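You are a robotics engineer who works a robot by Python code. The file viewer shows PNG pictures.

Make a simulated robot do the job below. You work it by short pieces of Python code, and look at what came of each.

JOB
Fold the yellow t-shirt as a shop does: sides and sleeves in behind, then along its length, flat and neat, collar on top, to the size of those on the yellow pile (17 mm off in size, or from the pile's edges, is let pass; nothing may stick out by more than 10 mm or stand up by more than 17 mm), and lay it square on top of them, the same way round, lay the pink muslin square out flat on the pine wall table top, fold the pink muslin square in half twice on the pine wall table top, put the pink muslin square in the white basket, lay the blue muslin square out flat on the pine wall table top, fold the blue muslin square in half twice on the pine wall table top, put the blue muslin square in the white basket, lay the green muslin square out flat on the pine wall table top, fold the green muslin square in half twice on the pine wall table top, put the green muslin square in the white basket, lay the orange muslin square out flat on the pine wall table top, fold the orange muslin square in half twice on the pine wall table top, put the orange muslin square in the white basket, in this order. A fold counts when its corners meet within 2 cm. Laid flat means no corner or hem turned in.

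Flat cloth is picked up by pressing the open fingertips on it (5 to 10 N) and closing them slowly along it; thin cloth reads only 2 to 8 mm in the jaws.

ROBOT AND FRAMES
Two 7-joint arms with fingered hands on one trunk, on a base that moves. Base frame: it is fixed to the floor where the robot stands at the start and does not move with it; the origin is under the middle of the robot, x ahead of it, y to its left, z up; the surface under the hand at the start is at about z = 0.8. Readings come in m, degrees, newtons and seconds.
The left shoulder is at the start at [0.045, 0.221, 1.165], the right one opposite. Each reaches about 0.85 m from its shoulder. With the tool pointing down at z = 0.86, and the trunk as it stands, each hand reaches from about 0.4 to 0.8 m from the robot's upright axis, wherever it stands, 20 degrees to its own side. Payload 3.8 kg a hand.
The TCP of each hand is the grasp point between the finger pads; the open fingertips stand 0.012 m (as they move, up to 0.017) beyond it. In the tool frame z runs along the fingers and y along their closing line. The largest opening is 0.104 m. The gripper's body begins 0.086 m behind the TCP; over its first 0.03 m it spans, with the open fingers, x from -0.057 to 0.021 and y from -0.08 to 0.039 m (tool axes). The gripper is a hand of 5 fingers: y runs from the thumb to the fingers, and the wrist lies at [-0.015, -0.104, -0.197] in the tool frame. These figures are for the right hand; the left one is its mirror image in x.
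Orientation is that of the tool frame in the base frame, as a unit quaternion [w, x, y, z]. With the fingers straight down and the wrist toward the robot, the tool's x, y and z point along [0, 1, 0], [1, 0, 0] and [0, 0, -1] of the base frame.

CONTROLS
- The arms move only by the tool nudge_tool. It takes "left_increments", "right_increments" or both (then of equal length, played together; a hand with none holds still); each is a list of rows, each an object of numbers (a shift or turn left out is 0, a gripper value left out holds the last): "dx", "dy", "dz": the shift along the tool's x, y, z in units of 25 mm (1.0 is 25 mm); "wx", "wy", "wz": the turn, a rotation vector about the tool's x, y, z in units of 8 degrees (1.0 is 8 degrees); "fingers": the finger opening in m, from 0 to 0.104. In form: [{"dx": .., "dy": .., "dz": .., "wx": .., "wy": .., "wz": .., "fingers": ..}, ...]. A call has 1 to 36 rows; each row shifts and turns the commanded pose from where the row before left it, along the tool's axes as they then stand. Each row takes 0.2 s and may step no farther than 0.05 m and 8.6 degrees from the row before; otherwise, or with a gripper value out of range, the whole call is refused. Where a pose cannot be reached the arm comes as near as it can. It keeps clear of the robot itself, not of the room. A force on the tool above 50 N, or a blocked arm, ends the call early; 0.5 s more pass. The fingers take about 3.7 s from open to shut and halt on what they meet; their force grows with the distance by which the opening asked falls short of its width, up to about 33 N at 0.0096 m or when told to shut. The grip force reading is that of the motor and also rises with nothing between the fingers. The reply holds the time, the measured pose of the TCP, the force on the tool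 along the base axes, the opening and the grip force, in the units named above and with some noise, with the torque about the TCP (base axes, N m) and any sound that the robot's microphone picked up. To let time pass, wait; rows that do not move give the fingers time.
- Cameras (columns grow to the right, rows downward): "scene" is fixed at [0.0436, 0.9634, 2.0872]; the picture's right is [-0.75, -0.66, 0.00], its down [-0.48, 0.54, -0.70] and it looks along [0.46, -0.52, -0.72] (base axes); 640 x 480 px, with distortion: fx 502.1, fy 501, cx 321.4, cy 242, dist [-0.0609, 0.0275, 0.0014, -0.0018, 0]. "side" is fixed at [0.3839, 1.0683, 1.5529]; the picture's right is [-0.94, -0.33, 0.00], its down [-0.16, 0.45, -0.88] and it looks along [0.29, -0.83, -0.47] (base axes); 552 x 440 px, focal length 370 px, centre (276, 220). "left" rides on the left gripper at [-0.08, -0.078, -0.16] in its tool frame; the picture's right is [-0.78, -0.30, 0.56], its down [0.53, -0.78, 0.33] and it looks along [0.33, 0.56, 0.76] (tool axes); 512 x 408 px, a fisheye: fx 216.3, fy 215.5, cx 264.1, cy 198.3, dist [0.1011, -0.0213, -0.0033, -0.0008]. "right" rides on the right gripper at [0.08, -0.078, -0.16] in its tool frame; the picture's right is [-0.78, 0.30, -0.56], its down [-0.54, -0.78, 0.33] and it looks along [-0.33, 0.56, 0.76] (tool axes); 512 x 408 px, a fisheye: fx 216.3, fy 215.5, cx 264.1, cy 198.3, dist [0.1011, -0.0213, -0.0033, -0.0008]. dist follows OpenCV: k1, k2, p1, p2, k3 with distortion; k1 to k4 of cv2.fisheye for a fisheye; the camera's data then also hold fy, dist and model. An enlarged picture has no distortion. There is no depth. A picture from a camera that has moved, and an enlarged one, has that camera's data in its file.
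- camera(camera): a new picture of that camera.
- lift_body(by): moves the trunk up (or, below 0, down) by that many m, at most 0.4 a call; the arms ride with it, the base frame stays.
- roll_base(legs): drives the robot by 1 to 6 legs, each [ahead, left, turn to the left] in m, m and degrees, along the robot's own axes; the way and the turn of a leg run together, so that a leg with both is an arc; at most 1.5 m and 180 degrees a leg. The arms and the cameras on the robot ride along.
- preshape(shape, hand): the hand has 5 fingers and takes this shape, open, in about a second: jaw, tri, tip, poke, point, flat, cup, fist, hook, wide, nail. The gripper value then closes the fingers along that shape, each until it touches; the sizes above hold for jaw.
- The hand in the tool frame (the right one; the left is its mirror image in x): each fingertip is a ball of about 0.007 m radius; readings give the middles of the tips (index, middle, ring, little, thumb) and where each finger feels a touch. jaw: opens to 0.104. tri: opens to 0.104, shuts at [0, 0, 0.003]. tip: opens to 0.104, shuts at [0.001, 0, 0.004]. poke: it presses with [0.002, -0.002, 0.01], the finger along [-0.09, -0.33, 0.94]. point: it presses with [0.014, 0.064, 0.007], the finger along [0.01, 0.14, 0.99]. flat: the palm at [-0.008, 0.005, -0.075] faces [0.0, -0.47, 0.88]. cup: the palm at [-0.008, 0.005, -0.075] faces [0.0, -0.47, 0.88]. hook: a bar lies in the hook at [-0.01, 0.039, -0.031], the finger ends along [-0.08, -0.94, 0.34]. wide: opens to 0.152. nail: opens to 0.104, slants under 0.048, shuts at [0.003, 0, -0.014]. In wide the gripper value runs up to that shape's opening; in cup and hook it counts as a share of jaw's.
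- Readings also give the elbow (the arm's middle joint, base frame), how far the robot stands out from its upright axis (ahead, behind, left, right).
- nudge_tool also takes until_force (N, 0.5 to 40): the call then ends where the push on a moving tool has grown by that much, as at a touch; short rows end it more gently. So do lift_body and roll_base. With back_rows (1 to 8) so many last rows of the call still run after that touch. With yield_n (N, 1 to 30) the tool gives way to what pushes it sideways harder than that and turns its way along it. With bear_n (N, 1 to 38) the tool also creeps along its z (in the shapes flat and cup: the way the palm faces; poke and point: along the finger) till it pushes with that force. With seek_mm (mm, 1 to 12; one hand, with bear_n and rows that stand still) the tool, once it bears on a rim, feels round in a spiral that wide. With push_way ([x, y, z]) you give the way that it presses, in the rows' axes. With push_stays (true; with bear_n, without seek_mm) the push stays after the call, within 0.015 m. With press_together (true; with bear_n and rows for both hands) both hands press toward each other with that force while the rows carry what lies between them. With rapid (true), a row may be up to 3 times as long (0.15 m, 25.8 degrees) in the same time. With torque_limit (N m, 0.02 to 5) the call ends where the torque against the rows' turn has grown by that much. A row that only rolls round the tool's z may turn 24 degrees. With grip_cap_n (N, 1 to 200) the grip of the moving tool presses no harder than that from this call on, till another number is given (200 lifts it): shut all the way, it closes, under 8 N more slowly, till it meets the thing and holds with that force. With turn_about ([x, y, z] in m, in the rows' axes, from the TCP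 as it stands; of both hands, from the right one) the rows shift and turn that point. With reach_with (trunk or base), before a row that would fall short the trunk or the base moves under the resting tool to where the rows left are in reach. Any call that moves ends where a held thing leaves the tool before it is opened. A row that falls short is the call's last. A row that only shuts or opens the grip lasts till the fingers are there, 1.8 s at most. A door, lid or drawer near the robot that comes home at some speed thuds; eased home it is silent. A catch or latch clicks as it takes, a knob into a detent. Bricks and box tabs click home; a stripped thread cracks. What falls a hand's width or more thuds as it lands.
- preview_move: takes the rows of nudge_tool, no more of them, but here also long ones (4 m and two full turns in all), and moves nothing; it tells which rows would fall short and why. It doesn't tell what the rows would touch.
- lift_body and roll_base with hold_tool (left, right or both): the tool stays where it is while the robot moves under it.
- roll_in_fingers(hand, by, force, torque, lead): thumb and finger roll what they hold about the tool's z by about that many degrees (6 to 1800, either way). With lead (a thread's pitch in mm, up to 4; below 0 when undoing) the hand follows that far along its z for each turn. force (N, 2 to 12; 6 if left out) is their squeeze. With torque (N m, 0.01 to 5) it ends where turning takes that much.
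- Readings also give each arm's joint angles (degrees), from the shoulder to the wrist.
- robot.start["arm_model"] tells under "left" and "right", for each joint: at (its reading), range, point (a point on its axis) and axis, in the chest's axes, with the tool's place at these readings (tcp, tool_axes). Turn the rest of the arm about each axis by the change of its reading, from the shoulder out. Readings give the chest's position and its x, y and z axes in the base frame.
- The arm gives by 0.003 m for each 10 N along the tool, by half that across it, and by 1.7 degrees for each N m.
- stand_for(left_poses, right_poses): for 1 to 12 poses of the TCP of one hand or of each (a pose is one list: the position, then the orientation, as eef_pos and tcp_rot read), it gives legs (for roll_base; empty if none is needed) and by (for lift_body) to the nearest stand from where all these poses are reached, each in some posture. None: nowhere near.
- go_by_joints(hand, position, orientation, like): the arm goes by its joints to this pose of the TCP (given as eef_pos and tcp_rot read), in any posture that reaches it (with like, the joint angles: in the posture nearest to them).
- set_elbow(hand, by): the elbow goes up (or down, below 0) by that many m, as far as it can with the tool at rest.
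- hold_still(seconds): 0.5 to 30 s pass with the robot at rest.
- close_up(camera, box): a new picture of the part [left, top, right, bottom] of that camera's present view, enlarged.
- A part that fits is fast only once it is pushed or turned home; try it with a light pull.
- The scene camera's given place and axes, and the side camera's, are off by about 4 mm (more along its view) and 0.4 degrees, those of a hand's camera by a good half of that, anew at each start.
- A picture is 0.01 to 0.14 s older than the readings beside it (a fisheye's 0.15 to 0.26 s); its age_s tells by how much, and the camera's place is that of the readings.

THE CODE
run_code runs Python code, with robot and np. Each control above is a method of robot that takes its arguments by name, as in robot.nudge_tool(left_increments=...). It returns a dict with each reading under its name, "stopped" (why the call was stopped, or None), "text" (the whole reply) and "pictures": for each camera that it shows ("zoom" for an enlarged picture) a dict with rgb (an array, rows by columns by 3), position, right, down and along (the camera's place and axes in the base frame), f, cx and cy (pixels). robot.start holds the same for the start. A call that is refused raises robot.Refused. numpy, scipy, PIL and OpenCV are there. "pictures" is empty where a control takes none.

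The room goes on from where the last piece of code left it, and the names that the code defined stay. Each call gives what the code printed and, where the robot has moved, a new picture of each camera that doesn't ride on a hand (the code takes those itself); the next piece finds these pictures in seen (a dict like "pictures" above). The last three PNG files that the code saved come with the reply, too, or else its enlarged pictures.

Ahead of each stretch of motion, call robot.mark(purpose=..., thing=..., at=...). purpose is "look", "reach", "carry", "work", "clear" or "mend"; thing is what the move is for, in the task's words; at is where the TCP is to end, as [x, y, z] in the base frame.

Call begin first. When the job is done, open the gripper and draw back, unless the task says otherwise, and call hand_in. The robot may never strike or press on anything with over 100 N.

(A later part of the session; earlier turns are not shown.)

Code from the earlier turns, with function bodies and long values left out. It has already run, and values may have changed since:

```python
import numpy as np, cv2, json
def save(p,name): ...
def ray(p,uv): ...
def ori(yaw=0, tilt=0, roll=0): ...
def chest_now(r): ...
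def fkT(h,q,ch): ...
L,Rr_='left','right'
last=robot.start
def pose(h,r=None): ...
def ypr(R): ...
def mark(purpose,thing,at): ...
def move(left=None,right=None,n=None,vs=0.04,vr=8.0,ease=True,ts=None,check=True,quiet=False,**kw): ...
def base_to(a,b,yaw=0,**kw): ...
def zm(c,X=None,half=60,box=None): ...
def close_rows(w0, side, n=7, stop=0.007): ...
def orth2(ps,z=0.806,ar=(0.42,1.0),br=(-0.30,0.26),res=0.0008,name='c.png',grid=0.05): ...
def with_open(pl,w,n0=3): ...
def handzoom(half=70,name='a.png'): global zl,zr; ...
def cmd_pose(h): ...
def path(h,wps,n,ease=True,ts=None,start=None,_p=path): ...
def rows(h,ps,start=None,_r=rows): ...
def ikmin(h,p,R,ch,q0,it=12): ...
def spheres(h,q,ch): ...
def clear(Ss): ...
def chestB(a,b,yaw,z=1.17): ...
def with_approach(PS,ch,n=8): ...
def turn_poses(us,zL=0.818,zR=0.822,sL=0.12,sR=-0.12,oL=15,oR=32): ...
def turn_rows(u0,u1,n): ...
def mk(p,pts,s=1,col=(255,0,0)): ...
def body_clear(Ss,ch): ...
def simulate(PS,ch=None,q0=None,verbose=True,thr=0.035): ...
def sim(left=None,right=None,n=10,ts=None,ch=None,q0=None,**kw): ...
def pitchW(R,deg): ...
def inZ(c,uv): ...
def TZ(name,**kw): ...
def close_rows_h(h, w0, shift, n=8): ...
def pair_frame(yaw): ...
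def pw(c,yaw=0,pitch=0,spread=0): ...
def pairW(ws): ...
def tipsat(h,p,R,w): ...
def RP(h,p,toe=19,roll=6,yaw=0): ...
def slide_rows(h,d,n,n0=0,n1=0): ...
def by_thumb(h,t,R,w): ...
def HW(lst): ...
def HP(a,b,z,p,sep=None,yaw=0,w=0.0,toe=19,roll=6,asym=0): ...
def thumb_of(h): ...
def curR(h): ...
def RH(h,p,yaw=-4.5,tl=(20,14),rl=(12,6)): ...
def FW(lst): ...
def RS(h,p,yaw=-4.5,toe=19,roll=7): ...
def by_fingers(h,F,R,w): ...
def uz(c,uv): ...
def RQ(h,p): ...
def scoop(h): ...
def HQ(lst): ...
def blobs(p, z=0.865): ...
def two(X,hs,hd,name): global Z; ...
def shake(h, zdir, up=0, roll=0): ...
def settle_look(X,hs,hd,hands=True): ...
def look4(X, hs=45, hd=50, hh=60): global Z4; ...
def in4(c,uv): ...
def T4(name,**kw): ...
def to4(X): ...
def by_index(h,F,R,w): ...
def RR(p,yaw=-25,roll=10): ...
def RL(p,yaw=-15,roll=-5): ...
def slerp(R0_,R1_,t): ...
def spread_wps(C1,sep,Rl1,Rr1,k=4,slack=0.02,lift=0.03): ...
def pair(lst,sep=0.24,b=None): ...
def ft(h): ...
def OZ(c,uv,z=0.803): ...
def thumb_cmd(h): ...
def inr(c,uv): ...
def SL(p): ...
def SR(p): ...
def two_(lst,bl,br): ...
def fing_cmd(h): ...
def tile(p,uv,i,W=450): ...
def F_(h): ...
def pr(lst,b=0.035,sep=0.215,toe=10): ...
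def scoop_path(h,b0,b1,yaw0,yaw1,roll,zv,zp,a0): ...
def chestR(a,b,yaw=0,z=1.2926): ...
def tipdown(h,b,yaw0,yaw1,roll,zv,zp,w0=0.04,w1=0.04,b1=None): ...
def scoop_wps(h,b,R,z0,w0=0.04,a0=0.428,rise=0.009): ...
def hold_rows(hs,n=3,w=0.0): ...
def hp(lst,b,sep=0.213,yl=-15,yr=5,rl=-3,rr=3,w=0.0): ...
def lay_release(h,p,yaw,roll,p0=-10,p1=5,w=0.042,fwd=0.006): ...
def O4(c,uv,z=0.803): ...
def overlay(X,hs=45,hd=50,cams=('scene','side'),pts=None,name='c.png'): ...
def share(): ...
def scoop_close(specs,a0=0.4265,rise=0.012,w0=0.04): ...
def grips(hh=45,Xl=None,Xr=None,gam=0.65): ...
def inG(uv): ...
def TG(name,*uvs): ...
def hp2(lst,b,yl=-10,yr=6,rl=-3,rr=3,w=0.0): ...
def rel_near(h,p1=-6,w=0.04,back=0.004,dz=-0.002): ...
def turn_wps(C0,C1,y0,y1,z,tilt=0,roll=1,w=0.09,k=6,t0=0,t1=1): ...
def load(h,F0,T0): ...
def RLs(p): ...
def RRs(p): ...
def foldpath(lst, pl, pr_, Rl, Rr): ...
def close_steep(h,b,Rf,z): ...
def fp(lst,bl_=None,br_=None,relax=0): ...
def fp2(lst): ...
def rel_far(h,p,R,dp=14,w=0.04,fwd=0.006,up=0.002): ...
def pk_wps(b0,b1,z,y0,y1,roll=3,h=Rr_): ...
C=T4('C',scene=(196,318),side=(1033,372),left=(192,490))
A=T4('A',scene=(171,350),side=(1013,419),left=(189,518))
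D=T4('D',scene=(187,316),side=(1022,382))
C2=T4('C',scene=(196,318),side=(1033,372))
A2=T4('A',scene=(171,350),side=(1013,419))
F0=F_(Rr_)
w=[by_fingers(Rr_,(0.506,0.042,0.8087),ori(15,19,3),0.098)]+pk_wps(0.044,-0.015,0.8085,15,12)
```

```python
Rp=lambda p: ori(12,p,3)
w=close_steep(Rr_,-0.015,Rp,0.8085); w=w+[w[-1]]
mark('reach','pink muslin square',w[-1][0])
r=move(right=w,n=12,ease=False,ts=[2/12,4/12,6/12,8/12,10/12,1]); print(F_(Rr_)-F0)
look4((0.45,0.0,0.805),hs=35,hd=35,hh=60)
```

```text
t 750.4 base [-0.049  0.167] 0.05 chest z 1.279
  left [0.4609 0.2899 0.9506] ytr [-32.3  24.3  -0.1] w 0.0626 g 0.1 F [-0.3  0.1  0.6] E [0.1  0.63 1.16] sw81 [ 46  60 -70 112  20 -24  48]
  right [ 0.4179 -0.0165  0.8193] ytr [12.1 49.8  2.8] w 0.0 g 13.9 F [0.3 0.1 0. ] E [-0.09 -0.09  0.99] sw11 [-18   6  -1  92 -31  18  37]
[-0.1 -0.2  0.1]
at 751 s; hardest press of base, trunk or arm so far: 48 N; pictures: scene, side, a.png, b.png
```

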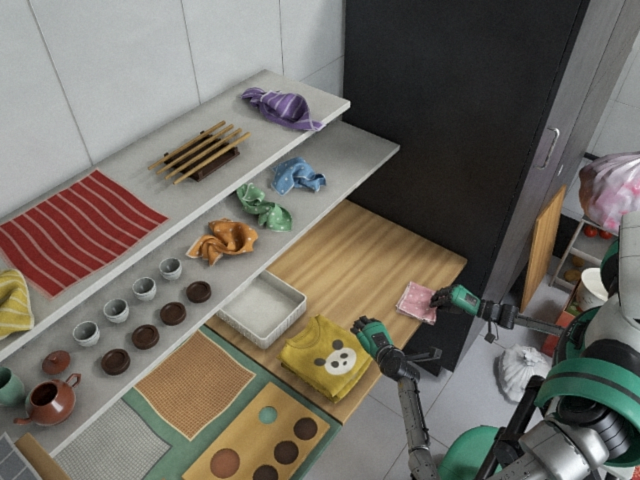

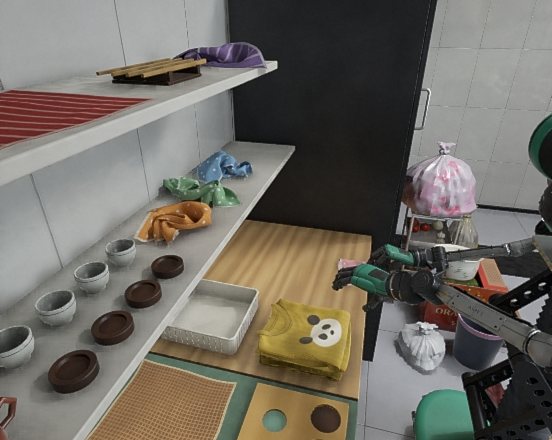

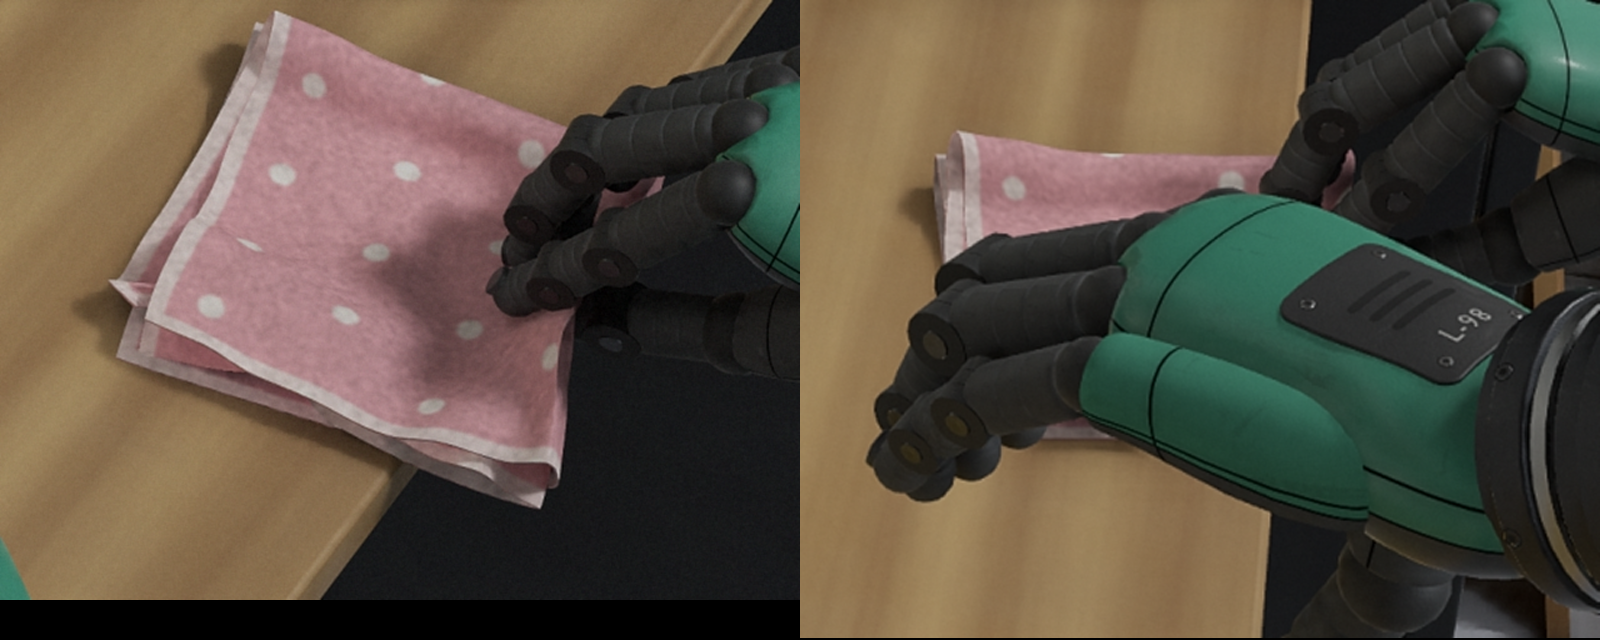

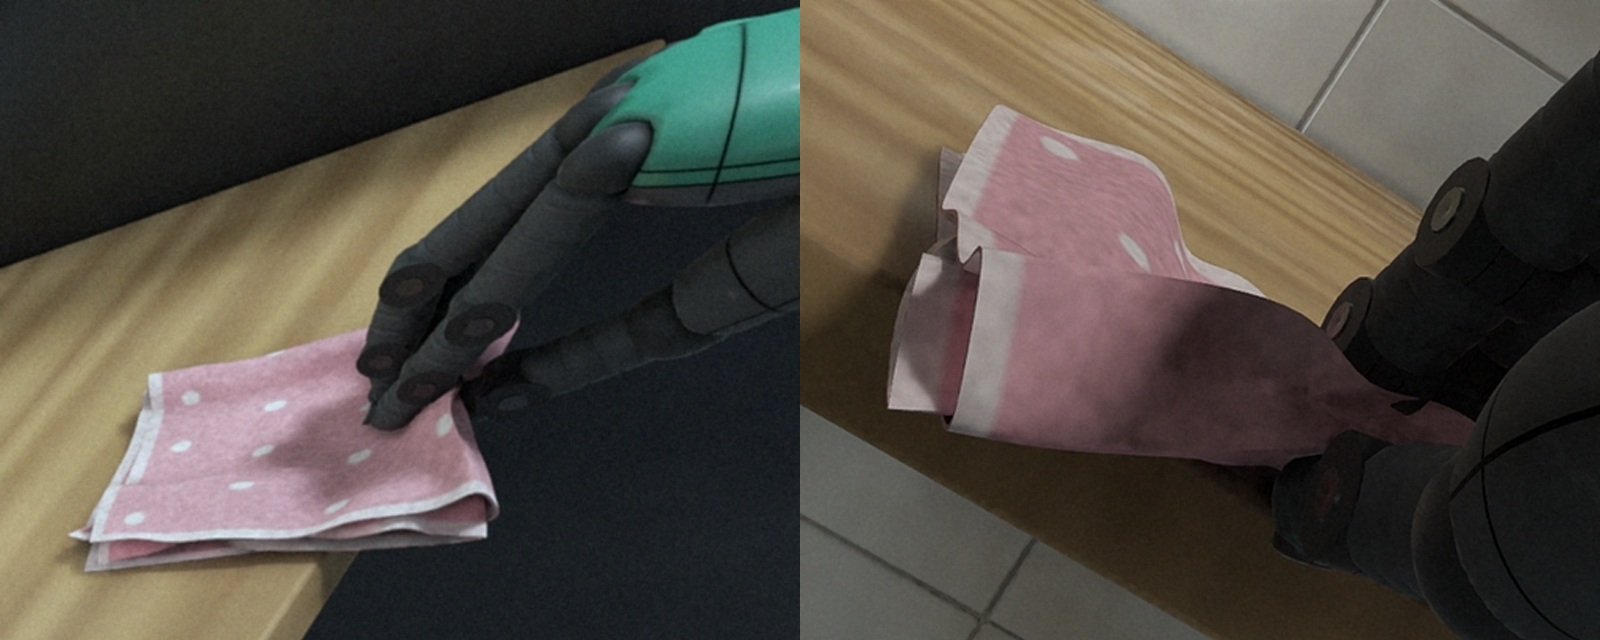

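```python
w=[((0.425,-0.016,0.86),ori(12,50,3),0),((0.46,-0.012,0.925),ori(10,49,2),0),((0.52,-0.005,0.99),ori(8,48,1),0)]
e=sim(right=w,n=12)
mark('carry','pink muslin square',w[-1][0])
r=move(right=w,n=12)
look4((0.55,0.0,0.95),hs=40,hd=45,hh=110)
```

```text
err {'right': 0} arm-arm (0.201, 'cam', 'cam', 11) {}
   right [  2.  25. -17. 109. -20. -22.  45.] sw29 E [ 0.   -0.17  1.01]
t 754.0 base [-0.049  0.167] 0.05 chest z 1.278
  left [0.461  0.2898 0.9506] ytr [-32.3  24.3  -0.1] w 0.0626 g 0.0 F [-0.1  0.1  0.6] E [0.1  0.63 1.16] sw81 [ 46  60 -70 112  20 -24  48]
  right [ 0.5201 -0.0056  0.99  ] ytr [ 8.3 48.1  0.9] w 0.0 g 13.9 F [ 0.3  0.2 -0.3] E [ 0.   -0.17  1.01] sw30 [  2  26 -17 109 -20 -22  46]
at 760 s; hardest press of base, trunk or arm so far: 48 N; pictures: scene, side, a.png, b.png
```

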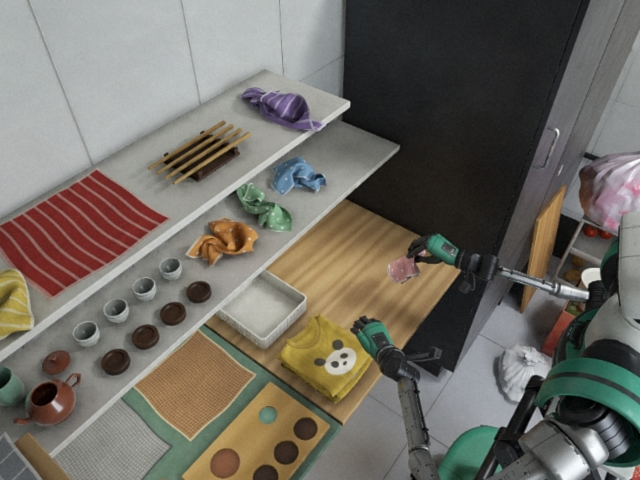

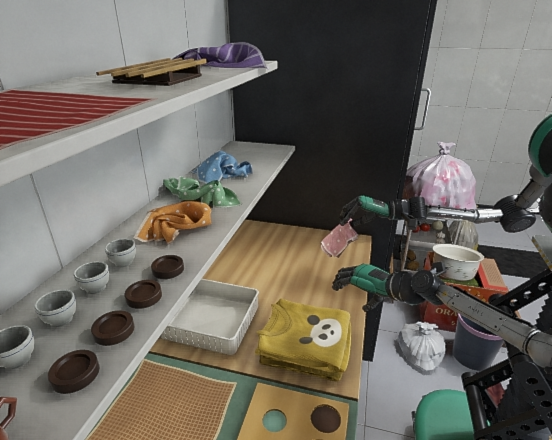

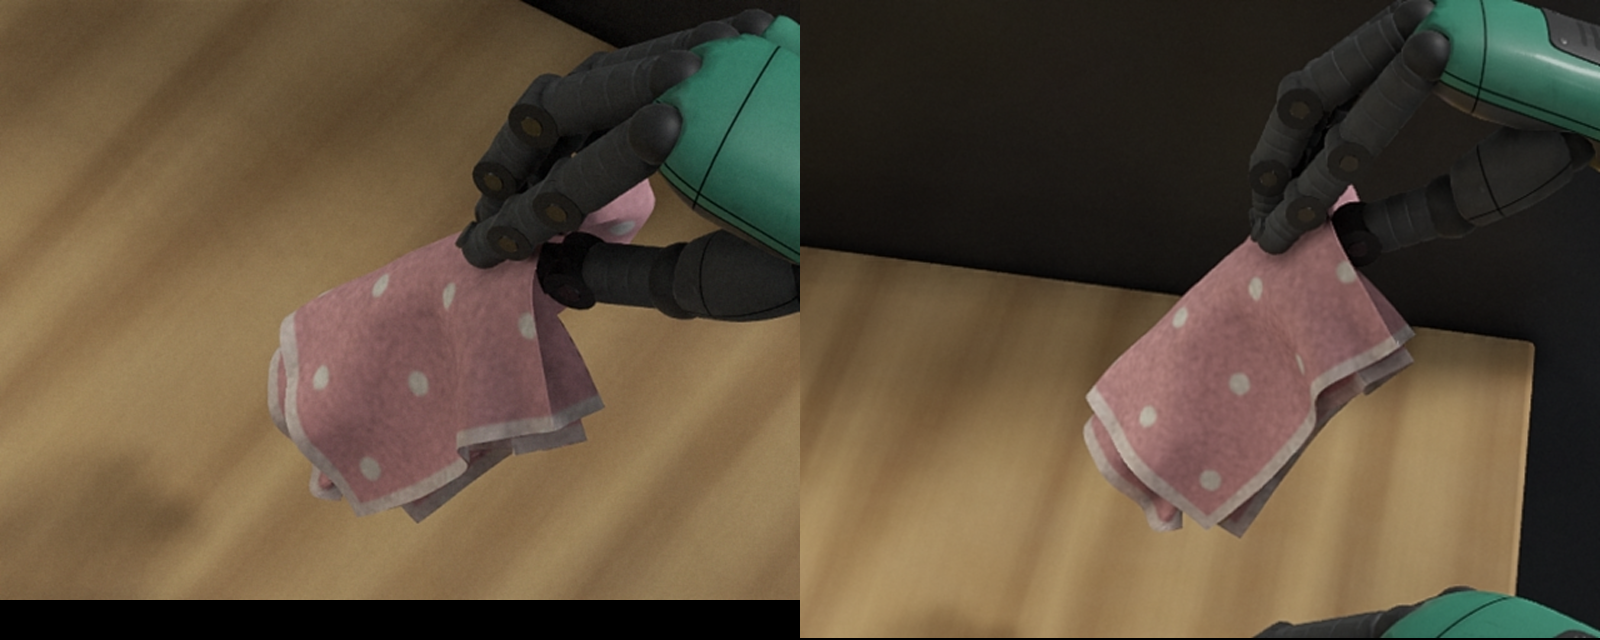

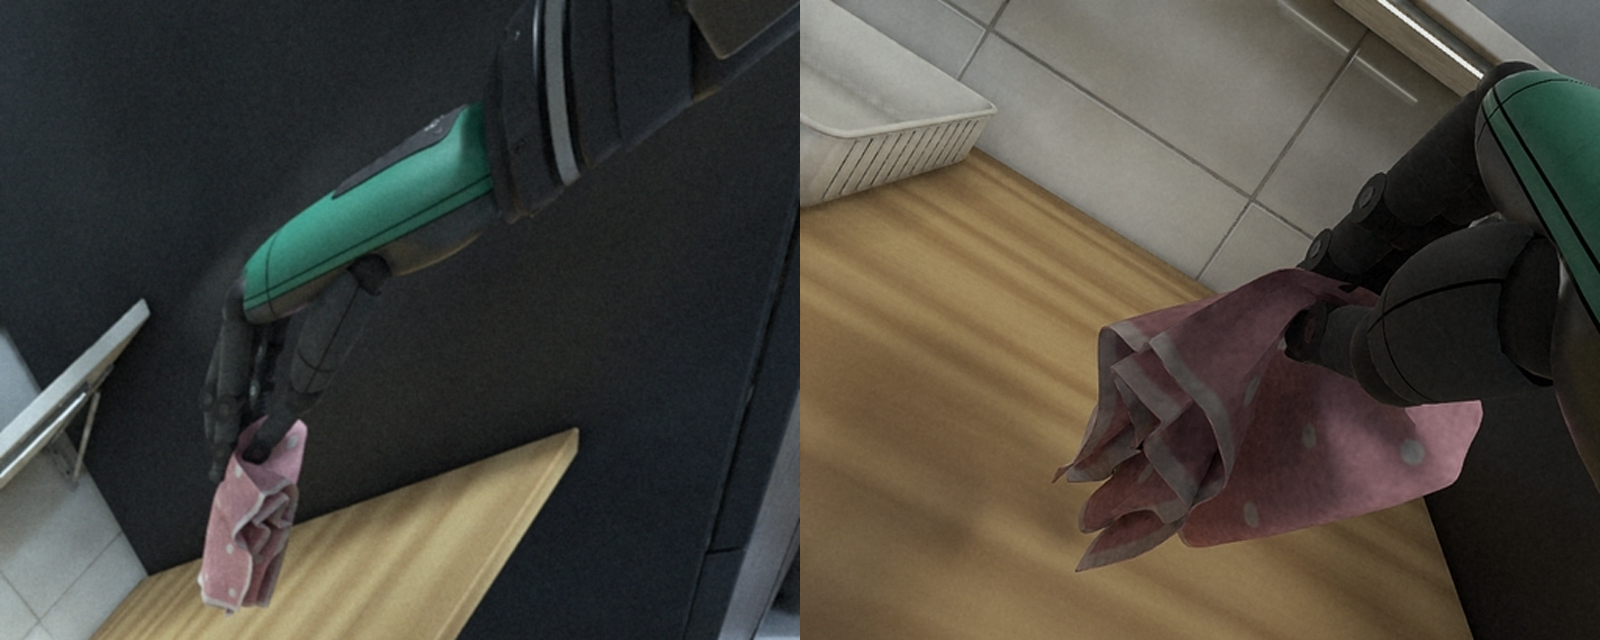

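```python
P=pose(Rr_)[0]
pts={}
pts['C']=T4('C',scene=(360,516),side=(1209,528))
pts['A']=T4('A',scene=(418,523),side=(1241,538),right=(1075,571))
pts['Dtip']=T4('Dtip',scene=(318,497),side=(1165,531))
pts['foldL']=T4('foldL',scene=(605,407),side=(1415,335))
pts['foldL2']=T4('foldL2',scene=(586,440),side=(1413,362))
pts['far top']=T4('far',scene=(280,325),side=(1087,398))
pts['nearR']=T4('nearR',scene=(652,200),right=(1480,405),left=(305,421))
pts['farR']=O4('right',(1183,545),0.92)
for k,v in pts.items(): print(k,(v-P).round(3))
```

```text
C [0.5388 0.0278 0.8816] [array([0.3, 0.3]), array([ 0.1, -0. ])]
A [0.5283 0.0066 0.8648] [array([0.3, 1.5]), array([0.3, 0.6]), array([ 1.6, -1. ])]
Dtip [0.555  0.025  0.8759] [array([0.7, 1. ]), array([-0.4, -0.5])]
foldL [0.4751 0.0099 0.9623] [array([0.3, 0.3]), array([ 0., -0.])]
foldL2 [0.4746 0.0208 0.9578] [array([0.3, 0.3]), array([ 0. , -0.1])]
far [ 0.5893 -0.0002  0.9119] [array([ 0.1, -0. ]), array([0.3, 0.1])]
nearR [ 0.4953 -0.0532  0.9854] [array([7.5, 0.9]), array([-13.8,  18.1]), array([-6.6, -6.3])]
right (1183, 545) [ 0.4902 -0.0052  0.92  ]
C [ 0.019  0.033 -0.108]
A [ 0.008  0.012 -0.125]
Dtip [ 0.035  0.031 -0.114]
foldL [-0.045  0.015 -0.028]
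foldL2 [-0.045  0.026 -0.032]
far top [ 0.069  0.005 -0.078]
nearR [-0.025 -0.048 -0.005]
farR [-0.03  0.   -0.07]
at 760 s; hardest press of base, trunk or arm so far: 48 N; pictures: none, as the robot has not moved
```

```python
w=[((0.535,0.0,0.985),ori(8,4,0),0)]
e=sim(right=w,n=8)
mark('carry','pink muslin square',w[-1][0])
r=move(right=w,n=8)
look4((0.535,0.0,0.93),hs=40,hd=45,hh=110)
```

```text
err {'right': 0} arm-arm (0.2, 'cam', 'cam', 0) {}
   right [ 39.  32. -35.  96.  29. -72.  27.] sw46 E [ 0.15 -0.2   1.09]
t 762.3 base [-0.049  0.167] 0.05 chest z 1.278
  left [0.461  0.2898 0.9505] ytr [-32.3  24.3  -0.1] w 0.0626 g 0.1 F [-0.2  0.   0.6] E [0.1  0.63 1.16] sw81 [ 46  60 -70 112  20 -24  48]
  right [ 0.5345 -0.0004  0.985 ] ytr [7.9 4.  0.4] w 0.0 g 14.0 F [ 0.4  0.4 -0.1] E [ 0.15 -0.19  1.08] sw43 [ 38  31 -33  96  28 -72  26]
at 768 s; hardest press of base, trunk or arm so far: 48 N; pictures: scene, side, a.png, b.png
```

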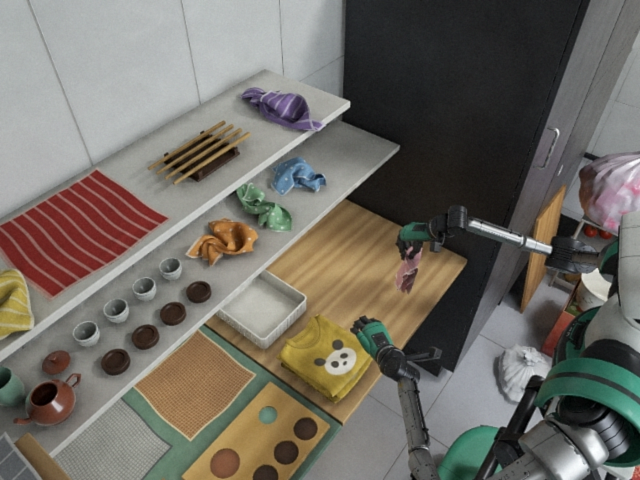

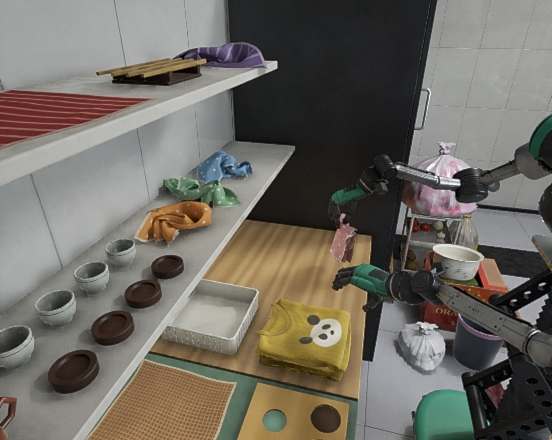

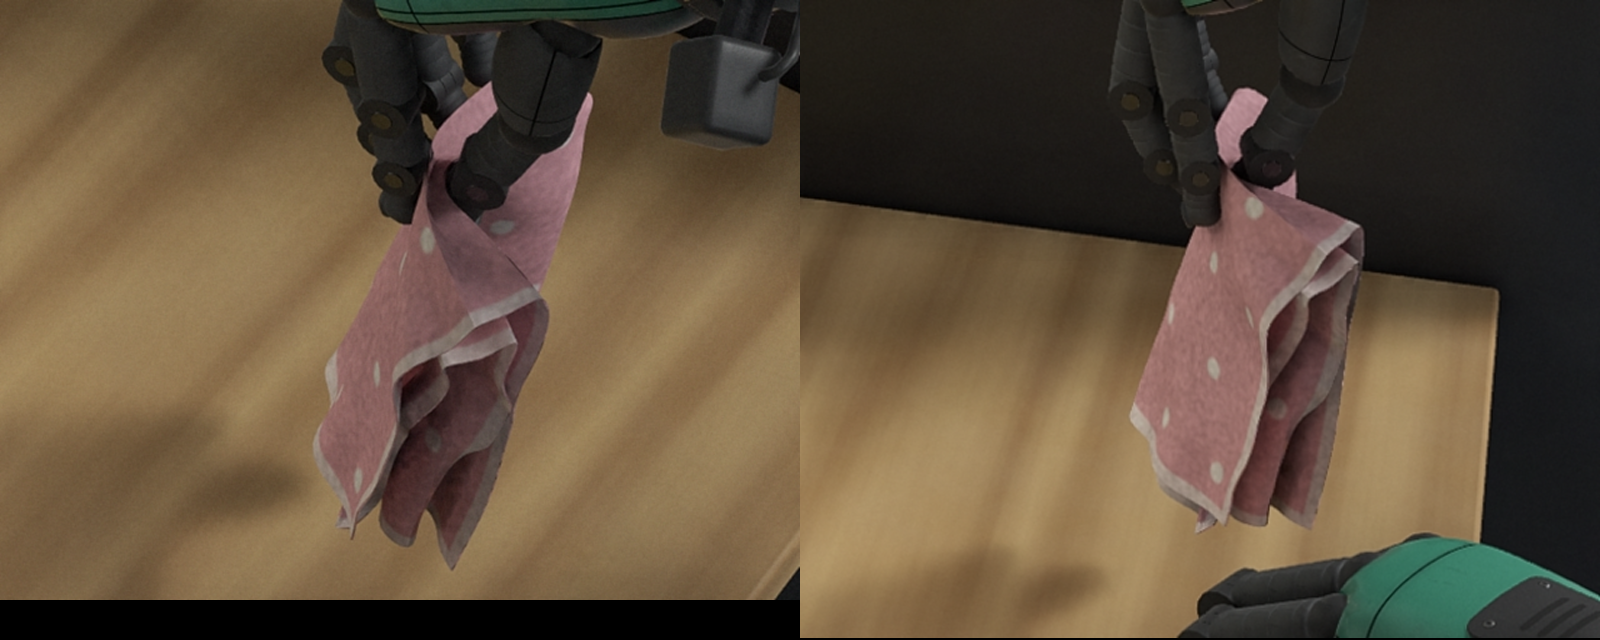

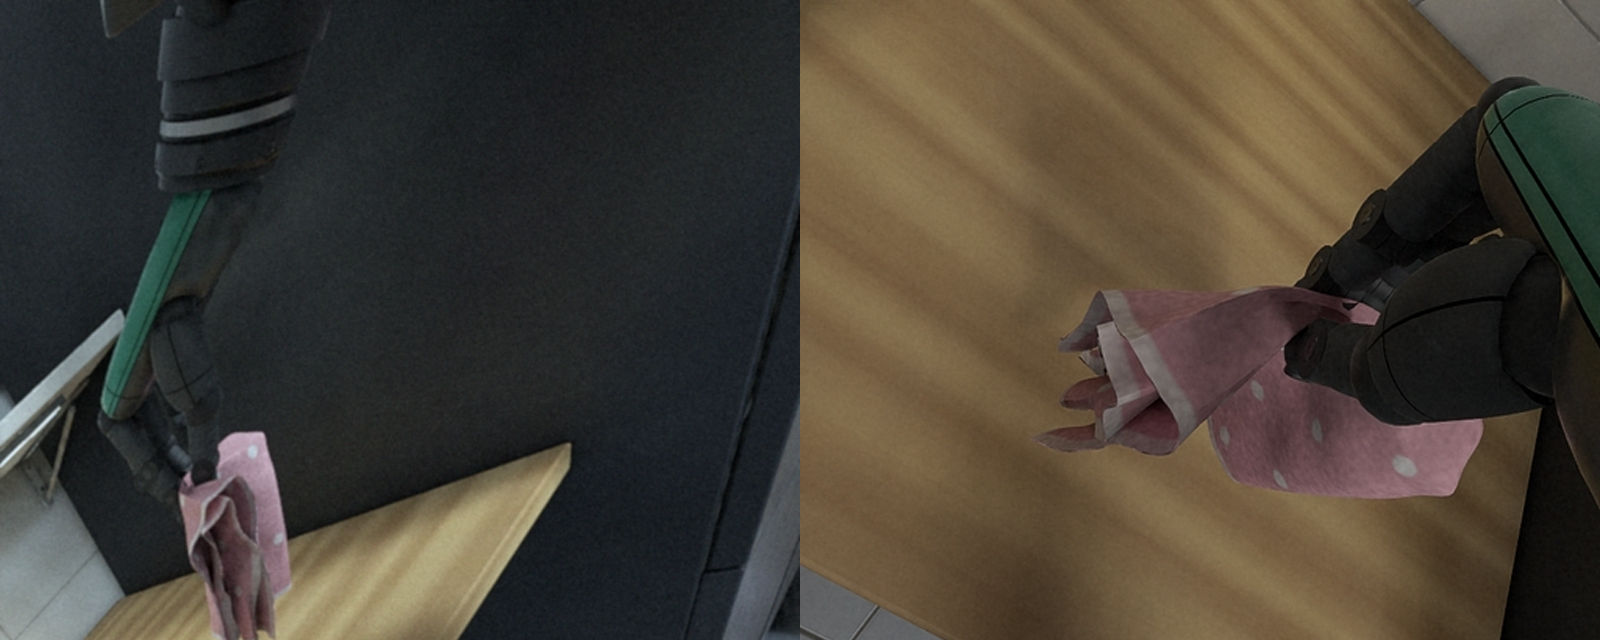

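```python
P=pose(Rr_)[0]
pts={}
pts['C']=T4('C',scene=(352,540),side=(1226,525),right=(1057,350))
pts['A']=T4('A',scene=(453,571),side=(1312,531),right=(1033,440))
pts['Bf']=T4('Bf',scene=(411,545),side=(1267,523),right=(1062,400))
pts['Dtip']=T4('Dtip',scene=(338,525),side=(1199,532))
pts['foldL']=T4('foldL',scene=(537,290),side=(1355,223),right=(1200,420))
pts['far ridge']=T4('far',scene=(326,375),side=(1130,415))
pts['nearR']=T4('nearR',right=(1455,492),left=(262,436))
pts['nearRb']=T4('nearRb',right=(1480,420),left=(222,436))
pts['farR']=T4('farR',right=(1228,476),left=(290,585))
for k,v in pts.items(): print(k,(v-P).round(3))
print(tipsat(Rr_,*pose(Rr_),0)-P, last['right_fingertips'])
```

```text
C [0.5169 0.05   0.8783] [array([0.2, 0.2]), array([0.5, 0.2]), array([ 0.3, -0.2])]
A [0.4877 0.0363 0.8719] [array([1.1, 0.2]), array([-0.1,  0.1]), array([ 0. , -0.3])]
Bf [0.5037 0.0364 0.8727] [array([-0.9, -0.2]), array([-0.1, -0.3]), array([-0.5,  0.9])]
Dtip [0.5273 0.0384 0.8659] [array([0.6, 0.9]), array([-0.3, -0.4])]
foldL [0.486  0.0202 0.9901] [array([ 1.2, -0.5]), array([-0.9, -0. ]), array([-1.2,  0.3])]
far [0.5568 0.0042 0.888 ] [array([-2.2, -3.7]), array([2.7, 2.3])]
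nearR [ 0.5158 -0.068   0.9809] [array([0.2, 2.4]), array([-1. ,  0.7])]
nearRb [ 0.5316 -0.0545  0.9992] [array([-0.1, -0.9]), array([ 0.4, -0.2])]
farR [ 0.5144 -0.0415  0.8692] [array([-0.2,  4.3]), array([-2.3,  1. ])]
C [-0.018  0.05  -0.107]
A [-0.047  0.037 -0.113]
Bf [-0.031  0.037 -0.112]
Dtip [-0.007  0.039 -0.119]
foldL [-0.049  0.021  0.005]
far ridge [ 0.022  0.005 -0.097]
nearR [-0.019 -0.068 -0.004]
nearRb [-0.003 -0.054  0.014]
farR [-0.02  -0.041 -0.116]
[[ 0.0065  0.0074 -0.003 ]
 [ 0.0085 -0.0096 -0.004 ]
 [ 0.0115 -0.0266  0.    ]
 [ 0.0115 -0.0416  0.015 ]
 [-0.0075 -0.0016 -0.003 ]] [[0.0048, 0.003, 0.0036], [-0.0114, 0.0043, 0.0035], [-0.0281, -0.0005, -0.0005], [-0.0425, 0.0019, -0.0134], [-0.002, -0.0091, 0.0038]]
at 768 s; hardest press of base, trunk or arm so far: 48 N; pictures: none, as the robot has not moved
```

```python
p,R=pose(Rr_)
def toolpt(c,uv,x=-0.012):
    pic,px=in4(c,uv); d=ray(pic,px); o=np.array(pic['position'])
    n=R[:,0]; t=(n@(p+n*x-o))/(n@d); return R.T@(o+t*d-p)
for nm,uv in(('pip',(140,480)),('knuckle',(101,418)),('back',(135,300)),('back2',(170,197)),('flange front',(157,185)),('flange front2',(160,50)),('heel',(262,190)),('flange rear',(282,180)),('flange rear2',(325,20))):
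    print(nm,toolpt('left',uv).round(3))
for nm,uv in(('th tip',(218,470)),('th ip',(222,420)),('th mid',(222,360)),('th base',(215,310))): print(nm,toolpt('left',uv,0.005).round(3))
for nm,uv in(('th tip',(1240,180)),('th ip',(1297,178)),('th 2',(1343,95)),('th 3',(1365,10))): print(nm,toolpt('side',uv,0.0).round(3))
print([ (R.T@(x-p)).round(3) for x in fkT(Rr_,last['right_joint angles'],chest_now(last))[2][4:]])
save(cv2.resize(zm('side',(0.48,0,1.08),75)['rgb'],None,fx=2,fy=2),'a.png')
```

```text
pip [-0.012  0.038 -0.028]
knuckle [-0.012  0.048 -0.079]
back [-0.012 -0.002 -0.115]
back2 [-0.012 -0.033 -0.133]
flange front [-0.012 -0.029 -0.141]
flange front2 [-0.012 -0.044 -0.171]
heel [-0.012 -0.071 -0.106]
flange rear [-0.012 -0.078 -0.103]
flange rear2 [-0.012 -0.098 -0.129]
th tip [ 0.005 -0.028 -0.01 ]
th ip [ 0.005 -0.038 -0.035]
th mid [ 0.005 -0.046 -0.061]
th base [ 0.005 -0.048 -0.082]
th tip [ 0.    -0.007 -0.005]
th ip [ 0.    -0.027 -0.008]
th 2 [ 0.    -0.037 -0.043]
th 3 [ 0.    -0.039 -0.076]
[array([-0.107, -0.298, -0.136]), array([-0.015, -0.105, -0.198]), array([-0.015, -0.072, -0.154])]
at 774 s; hardest press of base, trunk or arm so far: 48 N; pictures: a.png
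```

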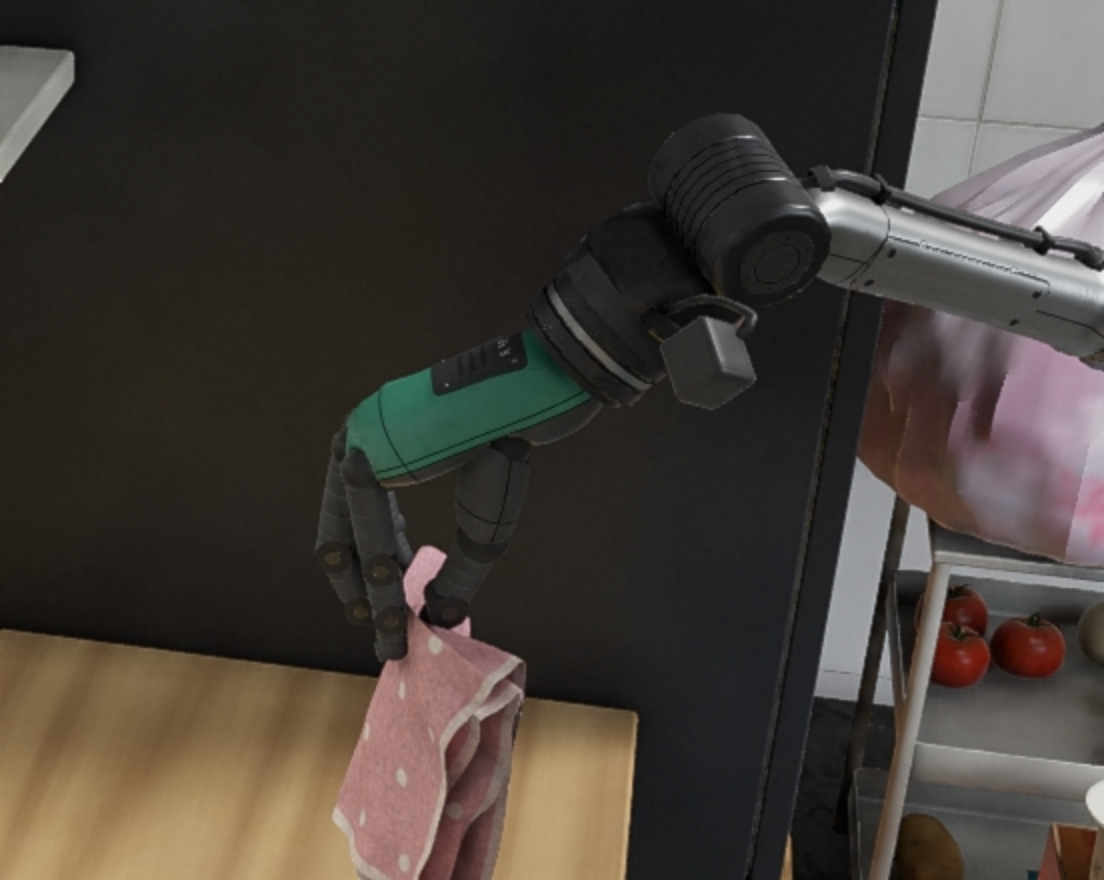

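```python
PROF=np.array([[x,y,z] for x in(-0.045,-0.012,0.015) for y,z in((0.038,-0.028),(0.048,-0.079),(0.025,-0.10),(-0.002,-0.115),(-0.029,-0.141),(-0.044,-0.171),(-0.071,-0.106),(-0.085,-0.105),(-0.105,-0.13))])
def thumbprof(w):
    s=w/2; return np.array([[0,-0.028-s*0.85,-0.01],[0,-0.033-s*0.75,-0.022],[0,-0.038-s*0.62,-0.035],[0,-0.042-s*0.48,-0.048],[0,-0.046-s*0.35,-0.061],[0,-0.048-s*0.1,-0.082]])
def rimcheck(wps,a_rim=0.746,h=Rr_):
    m=1 if h==Rr_ else -1
    for p,R,w in wps:
        Pp=(PROF*[m,1,1])@R.T+p; Th=thumbprof(w)@R.T+p; wr_=R@np.array([-0.015*m,-0.105,-0.198])+p
        al=np.vstack([Pp,Th]); dr=np.hypot(np.maximum(np.maximum(al[:,0]-a_rim,a_rim-0.012-al[:,0]),0),np.maximum(al[:,2]-0.861,0)).min()
        ds=min(np.hypot(np.maximum(0.746-Pp[:,0],0),np.maximum(1.11-Pp[:,2],0)).min(),np.hypot(max(0.746-wr_[0],0),max(1.11-wr_[2],0))-0.047)
        dp=np.hypot(np.maximum(al[:,0]-0.695,0),np.maximum(al[:,2]-0.877,0)).min()
        print(np.round(p,3),'p%.0f'%ypr(R)[1],'rim %.3f shelf %.3f pile %.3f'%(dr,ds,dp))
wr=[((0.47,0.045,1.005),ori(6,16,0),0)]; wl=[((0.37,0.34,0.93),ori(-38,25,0),0.062)]
e=sim(left=wl,right=wr,n=8)
ch=chestR(0.19,0.42,0,1.279)
W=[((0.76,0.305,0.992),ori(5,26,0),0),((0.82,0.315,0.975),ori(4,29,0),0),((0.88,0.32,0.95),ori(3,29,0),0),((0.915,0.32,0.93),ori(3,29,0),0),((0.885,0.317,0.905),ori(3,27,0),0),((0.85,0.314,0.87),ori(3,24,0),0),((0.823,0.31,0.83),ori(3,21,0),0),by_fingers(Rr_,(0.828,0.31,0.826),ori(3,-6,0),0.038)]
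e4=sim(right=W,n=30,q0=e[3],ch=ch); rimcheck([(np.array(p),R,w) for p,R,w in W])
```

```text
err {'left': 0.0001, 'right': 0} arm-arm (0.215, 'palm', 'cam', 0) {}
   left [ 26.  77. -61. 123.   3. -11.  60.] sw93 E [0.02 0.67 1.2 ]
   right [ 25.  34. -35. 119.  10. -72.  40.] sw43 E [ 0.1  -0.2   1.06]
err {'right': 0.0002} arm-arm (0.195, 'knuck', 'cam', 20) {('right', 'shelf'): (-0.002, 'palm', 3), ('right', 'basket'): (-0.006, 'knuck', 29), ('right', 'pile'): (0.024, 'flange', 21)}
   right [ 44.  13. -43.  59.  21. -60.  28.] sw39 E [0.42 0.15 1.08]
[0.76  0.305 0.992] p26 rim 0.128 shelf 0.017 pile 0.117
[0.82  0.315 0.975] p29 rim 0.118 shelf 0.030 pile 0.133
[0.88 0.32 0.95] p29 rim 0.131 shelf 0.018 pile 0.137
[0.915 0.32  0.93 ] p29 rim 0.127 shelf 0.013 pile 0.133
[0.885 0.317 0.905] p27 rim 0.100 shelf 0.041 pile 0.103
[0.85  0.314 0.87 ] p24 rim 0.058 shelf 0.077 pile 0.064
[0.823 0.31  0.83 ] p21 rim 0.016 shelf 0.114 pile 0.023
[0.803 0.309 0.833] p-6 rim 0.012 shelf 0.027 pile 0.062
at 774 s; hardest press of base, trunk or arm so far: 48 N; pictures: none, as the robot has not moved
```

```python
mark('carry','pink muslin square',(0.709,0.298,1.005))
r=move(left=wl,right=wr,n=6,quiet=True)
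base_to(0.19,0.42,0)
look4((0.80,0.32,0.86),hs=70,hd=85,hh=130)
```

```text
t 779.3 base [0.189 0.415] 0.65 chest z 1.279
  left [0.6089 0.5969 0.928 ] ytr [-37.2  25.1  -0.1] w 0.0626 g 0.0 F [0.  0.  0.7] E [0.25 0.92 1.2 ] sw93 [ 24  77 -59 123   2 -11  60]
  right [0.7128 0.3033 1.0038] ytr [ 6.1 15.6 -0. ] w 0.0 g 14.0 F [0.5 0.5 0. ] E [0.34 0.05 1.06] sw43 [ 26  34 -36 118  10 -72  42]
at 785 s; hardest press of base, trunk or arm so far: 48 N; pictures: scene, side, a.png, b.png
```

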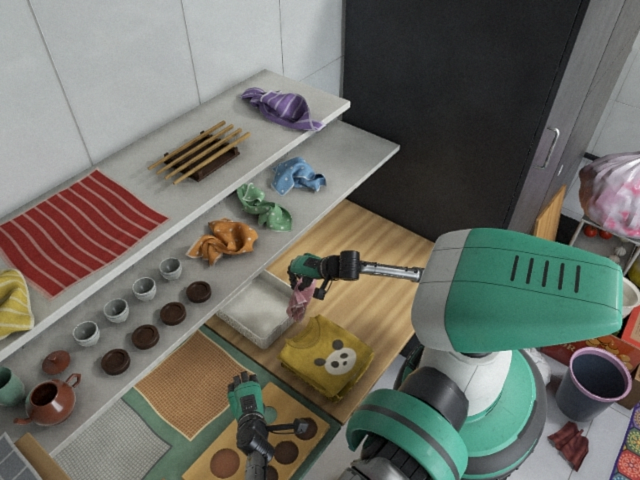

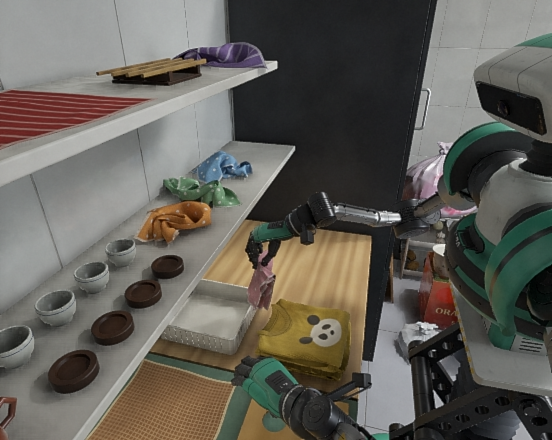

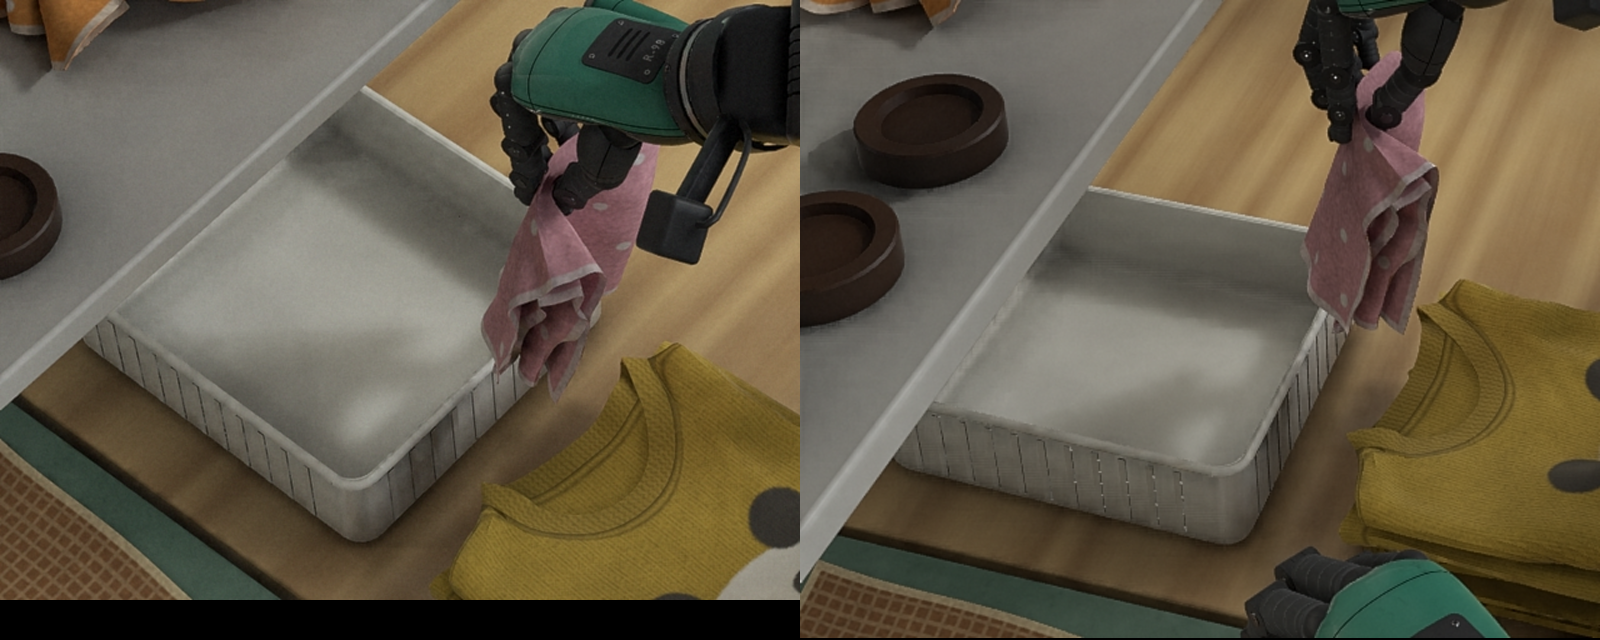

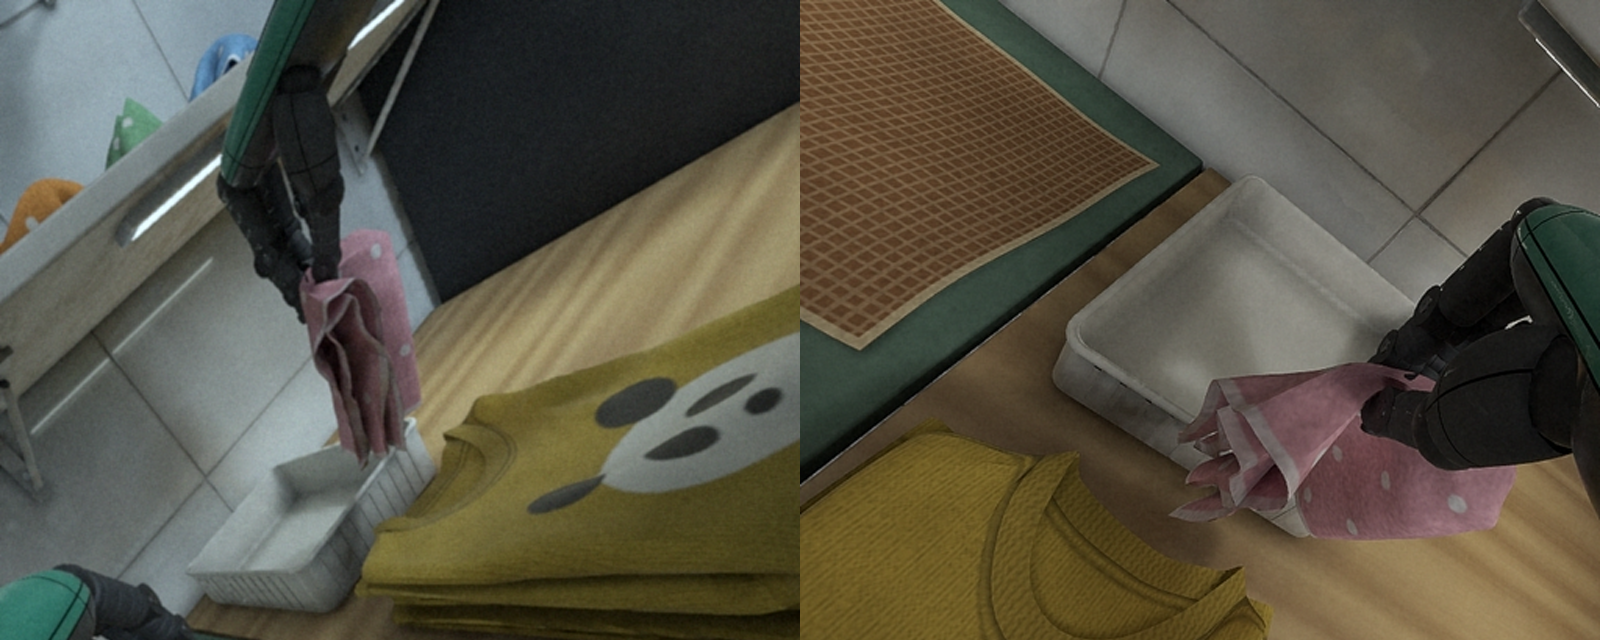

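```python
T4('lamp end',left=(119,240),right=(1520,14))
for uv in((119,240),(225,150),(350,45)): O4('left',uv,1.10)
O4('right',(1600,103),1.10)
T4('rim NL',scene=(355,485),side=(1240,470),right=(1067,328))
T4('rim FL',right=(1250,176),left=(189,571))
T4('rim FR',left=(274,465),right=(1420,300)) 
for uv in((1250,176),(1067,328),(1420,300),(1180,405)): O4('right',uv,0.86)
O4('scene',(365,88),0.86);O4('side',(1090,188),0.86);O4('side',(1305,228),0.86);O4('scene',(110,318),0.86)
O4('right',(1240,250),0.804);O4('right',(1340,335),0.804)
P=pose(Rr_)[0]
for nm,kw in(('C',dict(scene=(497,383),side=(1345,330),right=(1176,442))),('A',dict(scene=(553,405),side=(1403,335),right=(1167,517))),('ridge',dict(scene=(482,325),side=(1302,262)))): print((T4(nm,**kw)-P).round(3))
```

```text
lamp end [0.779  0.3522 1.1154] [array([0.5, 0.3]), array([ 0.4, -1.3])]
left (119, 240) [0.7087 0.4076 1.1   ]
left (225, 150) [0.7128 0.3028 1.1   ]
left (350, 45) [0.7212 0.1411 1.1   ]
right (1600, 103) [0.898  0.2754 1.1   ]
rim NL [0.7375 0.425  0.8661] [array([0.1, 2.3]), array([-1.4, -2.2]), array([-0.6,  0.9])]
rim FL [0.9452 0.4187 0.8616] [array([-0.3,  3.2]), array([-2.2, -0.3])]
rim FR [0.9445 0.23   0.8681] [array([-4.2, -0. ]), array([-0.7,  5.9])]
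right (1250, 176) [0.9535 0.4218 0.86  ]
right (1067, 328) [0.7421 0.4265 0.86  ]
right (1420, 300) [0.9687 0.2277 0.86  ]
right (1180, 405) [0.7395 0.3542 0.86  ]
scene (365, 88) [0.9158 0.2198 0.86  ]
side (1090, 188) [0.918  0.2201 0.86  ]
side (1305, 228) [0.7702 0.2226 0.86  ]
scene (110, 318) [0.9147 0.4229 0.86  ]
right (1240, 250) [0.9305 0.3907 0.804 ]
right (1340, 335) [0.9194 0.2701 0.804 ]
C [0.7029 0.3484 0.8996] [array([4.9, 0.4]), array([-0.4,  1.4]), array([ 1.1, -3.8])]
[-0.01   0.045 -0.104]
A [0.6759 0.3338 0.8898] [array([ 8.5, -1.6]), array([-2.3,  1.3]), array([-1.8, -4.7])]
[-0.037  0.03  -0.114]
ridge [0.7224 0.3444 0.9363] [array([-5.5, -7.5]), array([6. , 4.7])]
[ 0.01   0.041 -0.068]
at 785 s; hardest press of base, trunk or arm so far: 48 N; pictures: none, as the robot has not moved
```

```python
W=[((0.76,0.308,0.993),ori(5,22,0),0),((0.81,0.315,0.978),ori(4,26,0),0),((0.86,0.32,0.953),ori(3,28,0),0),((0.895,0.322,0.934),ori(3,28,0),0)]
rimcheck([(np.array(p),R,w) for p,R,w in W])
mark('carry','pink muslin square',W[-1][0])
r=move(right=W,n=13)
look4((0.88,0.32,0.86),hs=55,hd=60,hh=90)
```

```text
[0.76  0.308 0.993] p22 rim 0.131 shelf 0.015 pile 0.120
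[0.81  0.315 0.978] p26 rim 0.119 shelf 0.027 pile 0.130
[0.86  0.32  0.953] p28 rim 0.122 shelf 0.027 pile 0.135
[0.895 0.322 0.934] p28 rim 0.128 shelf 0.015 pile 0.131
t 788.9 base [0.194 0.417] 0.65 chest z 1.279
  left [0.6064 0.5942 0.9293] ytr [-37.2  25.2   0.1] w 0.0626 g 0.0 F [-0.3  0.2  0.5] E [0.25 0.92 1.2 ] sw93 [ 24  77 -59 123   2 -11  60]
  right [0.892  0.3195 0.9358] ytr [ 3.3 28.   0.2] w 0.0 g 14.2 F [ 0.1  0.3 -0.1] E [0.41 0.15 1.07] sw37 [ 41  14 -40  68  -8 -38  46]
at 795 s; hardest press of base, trunk or arm so far: 48 N; pictures: scene, side, a.png, b.png
```

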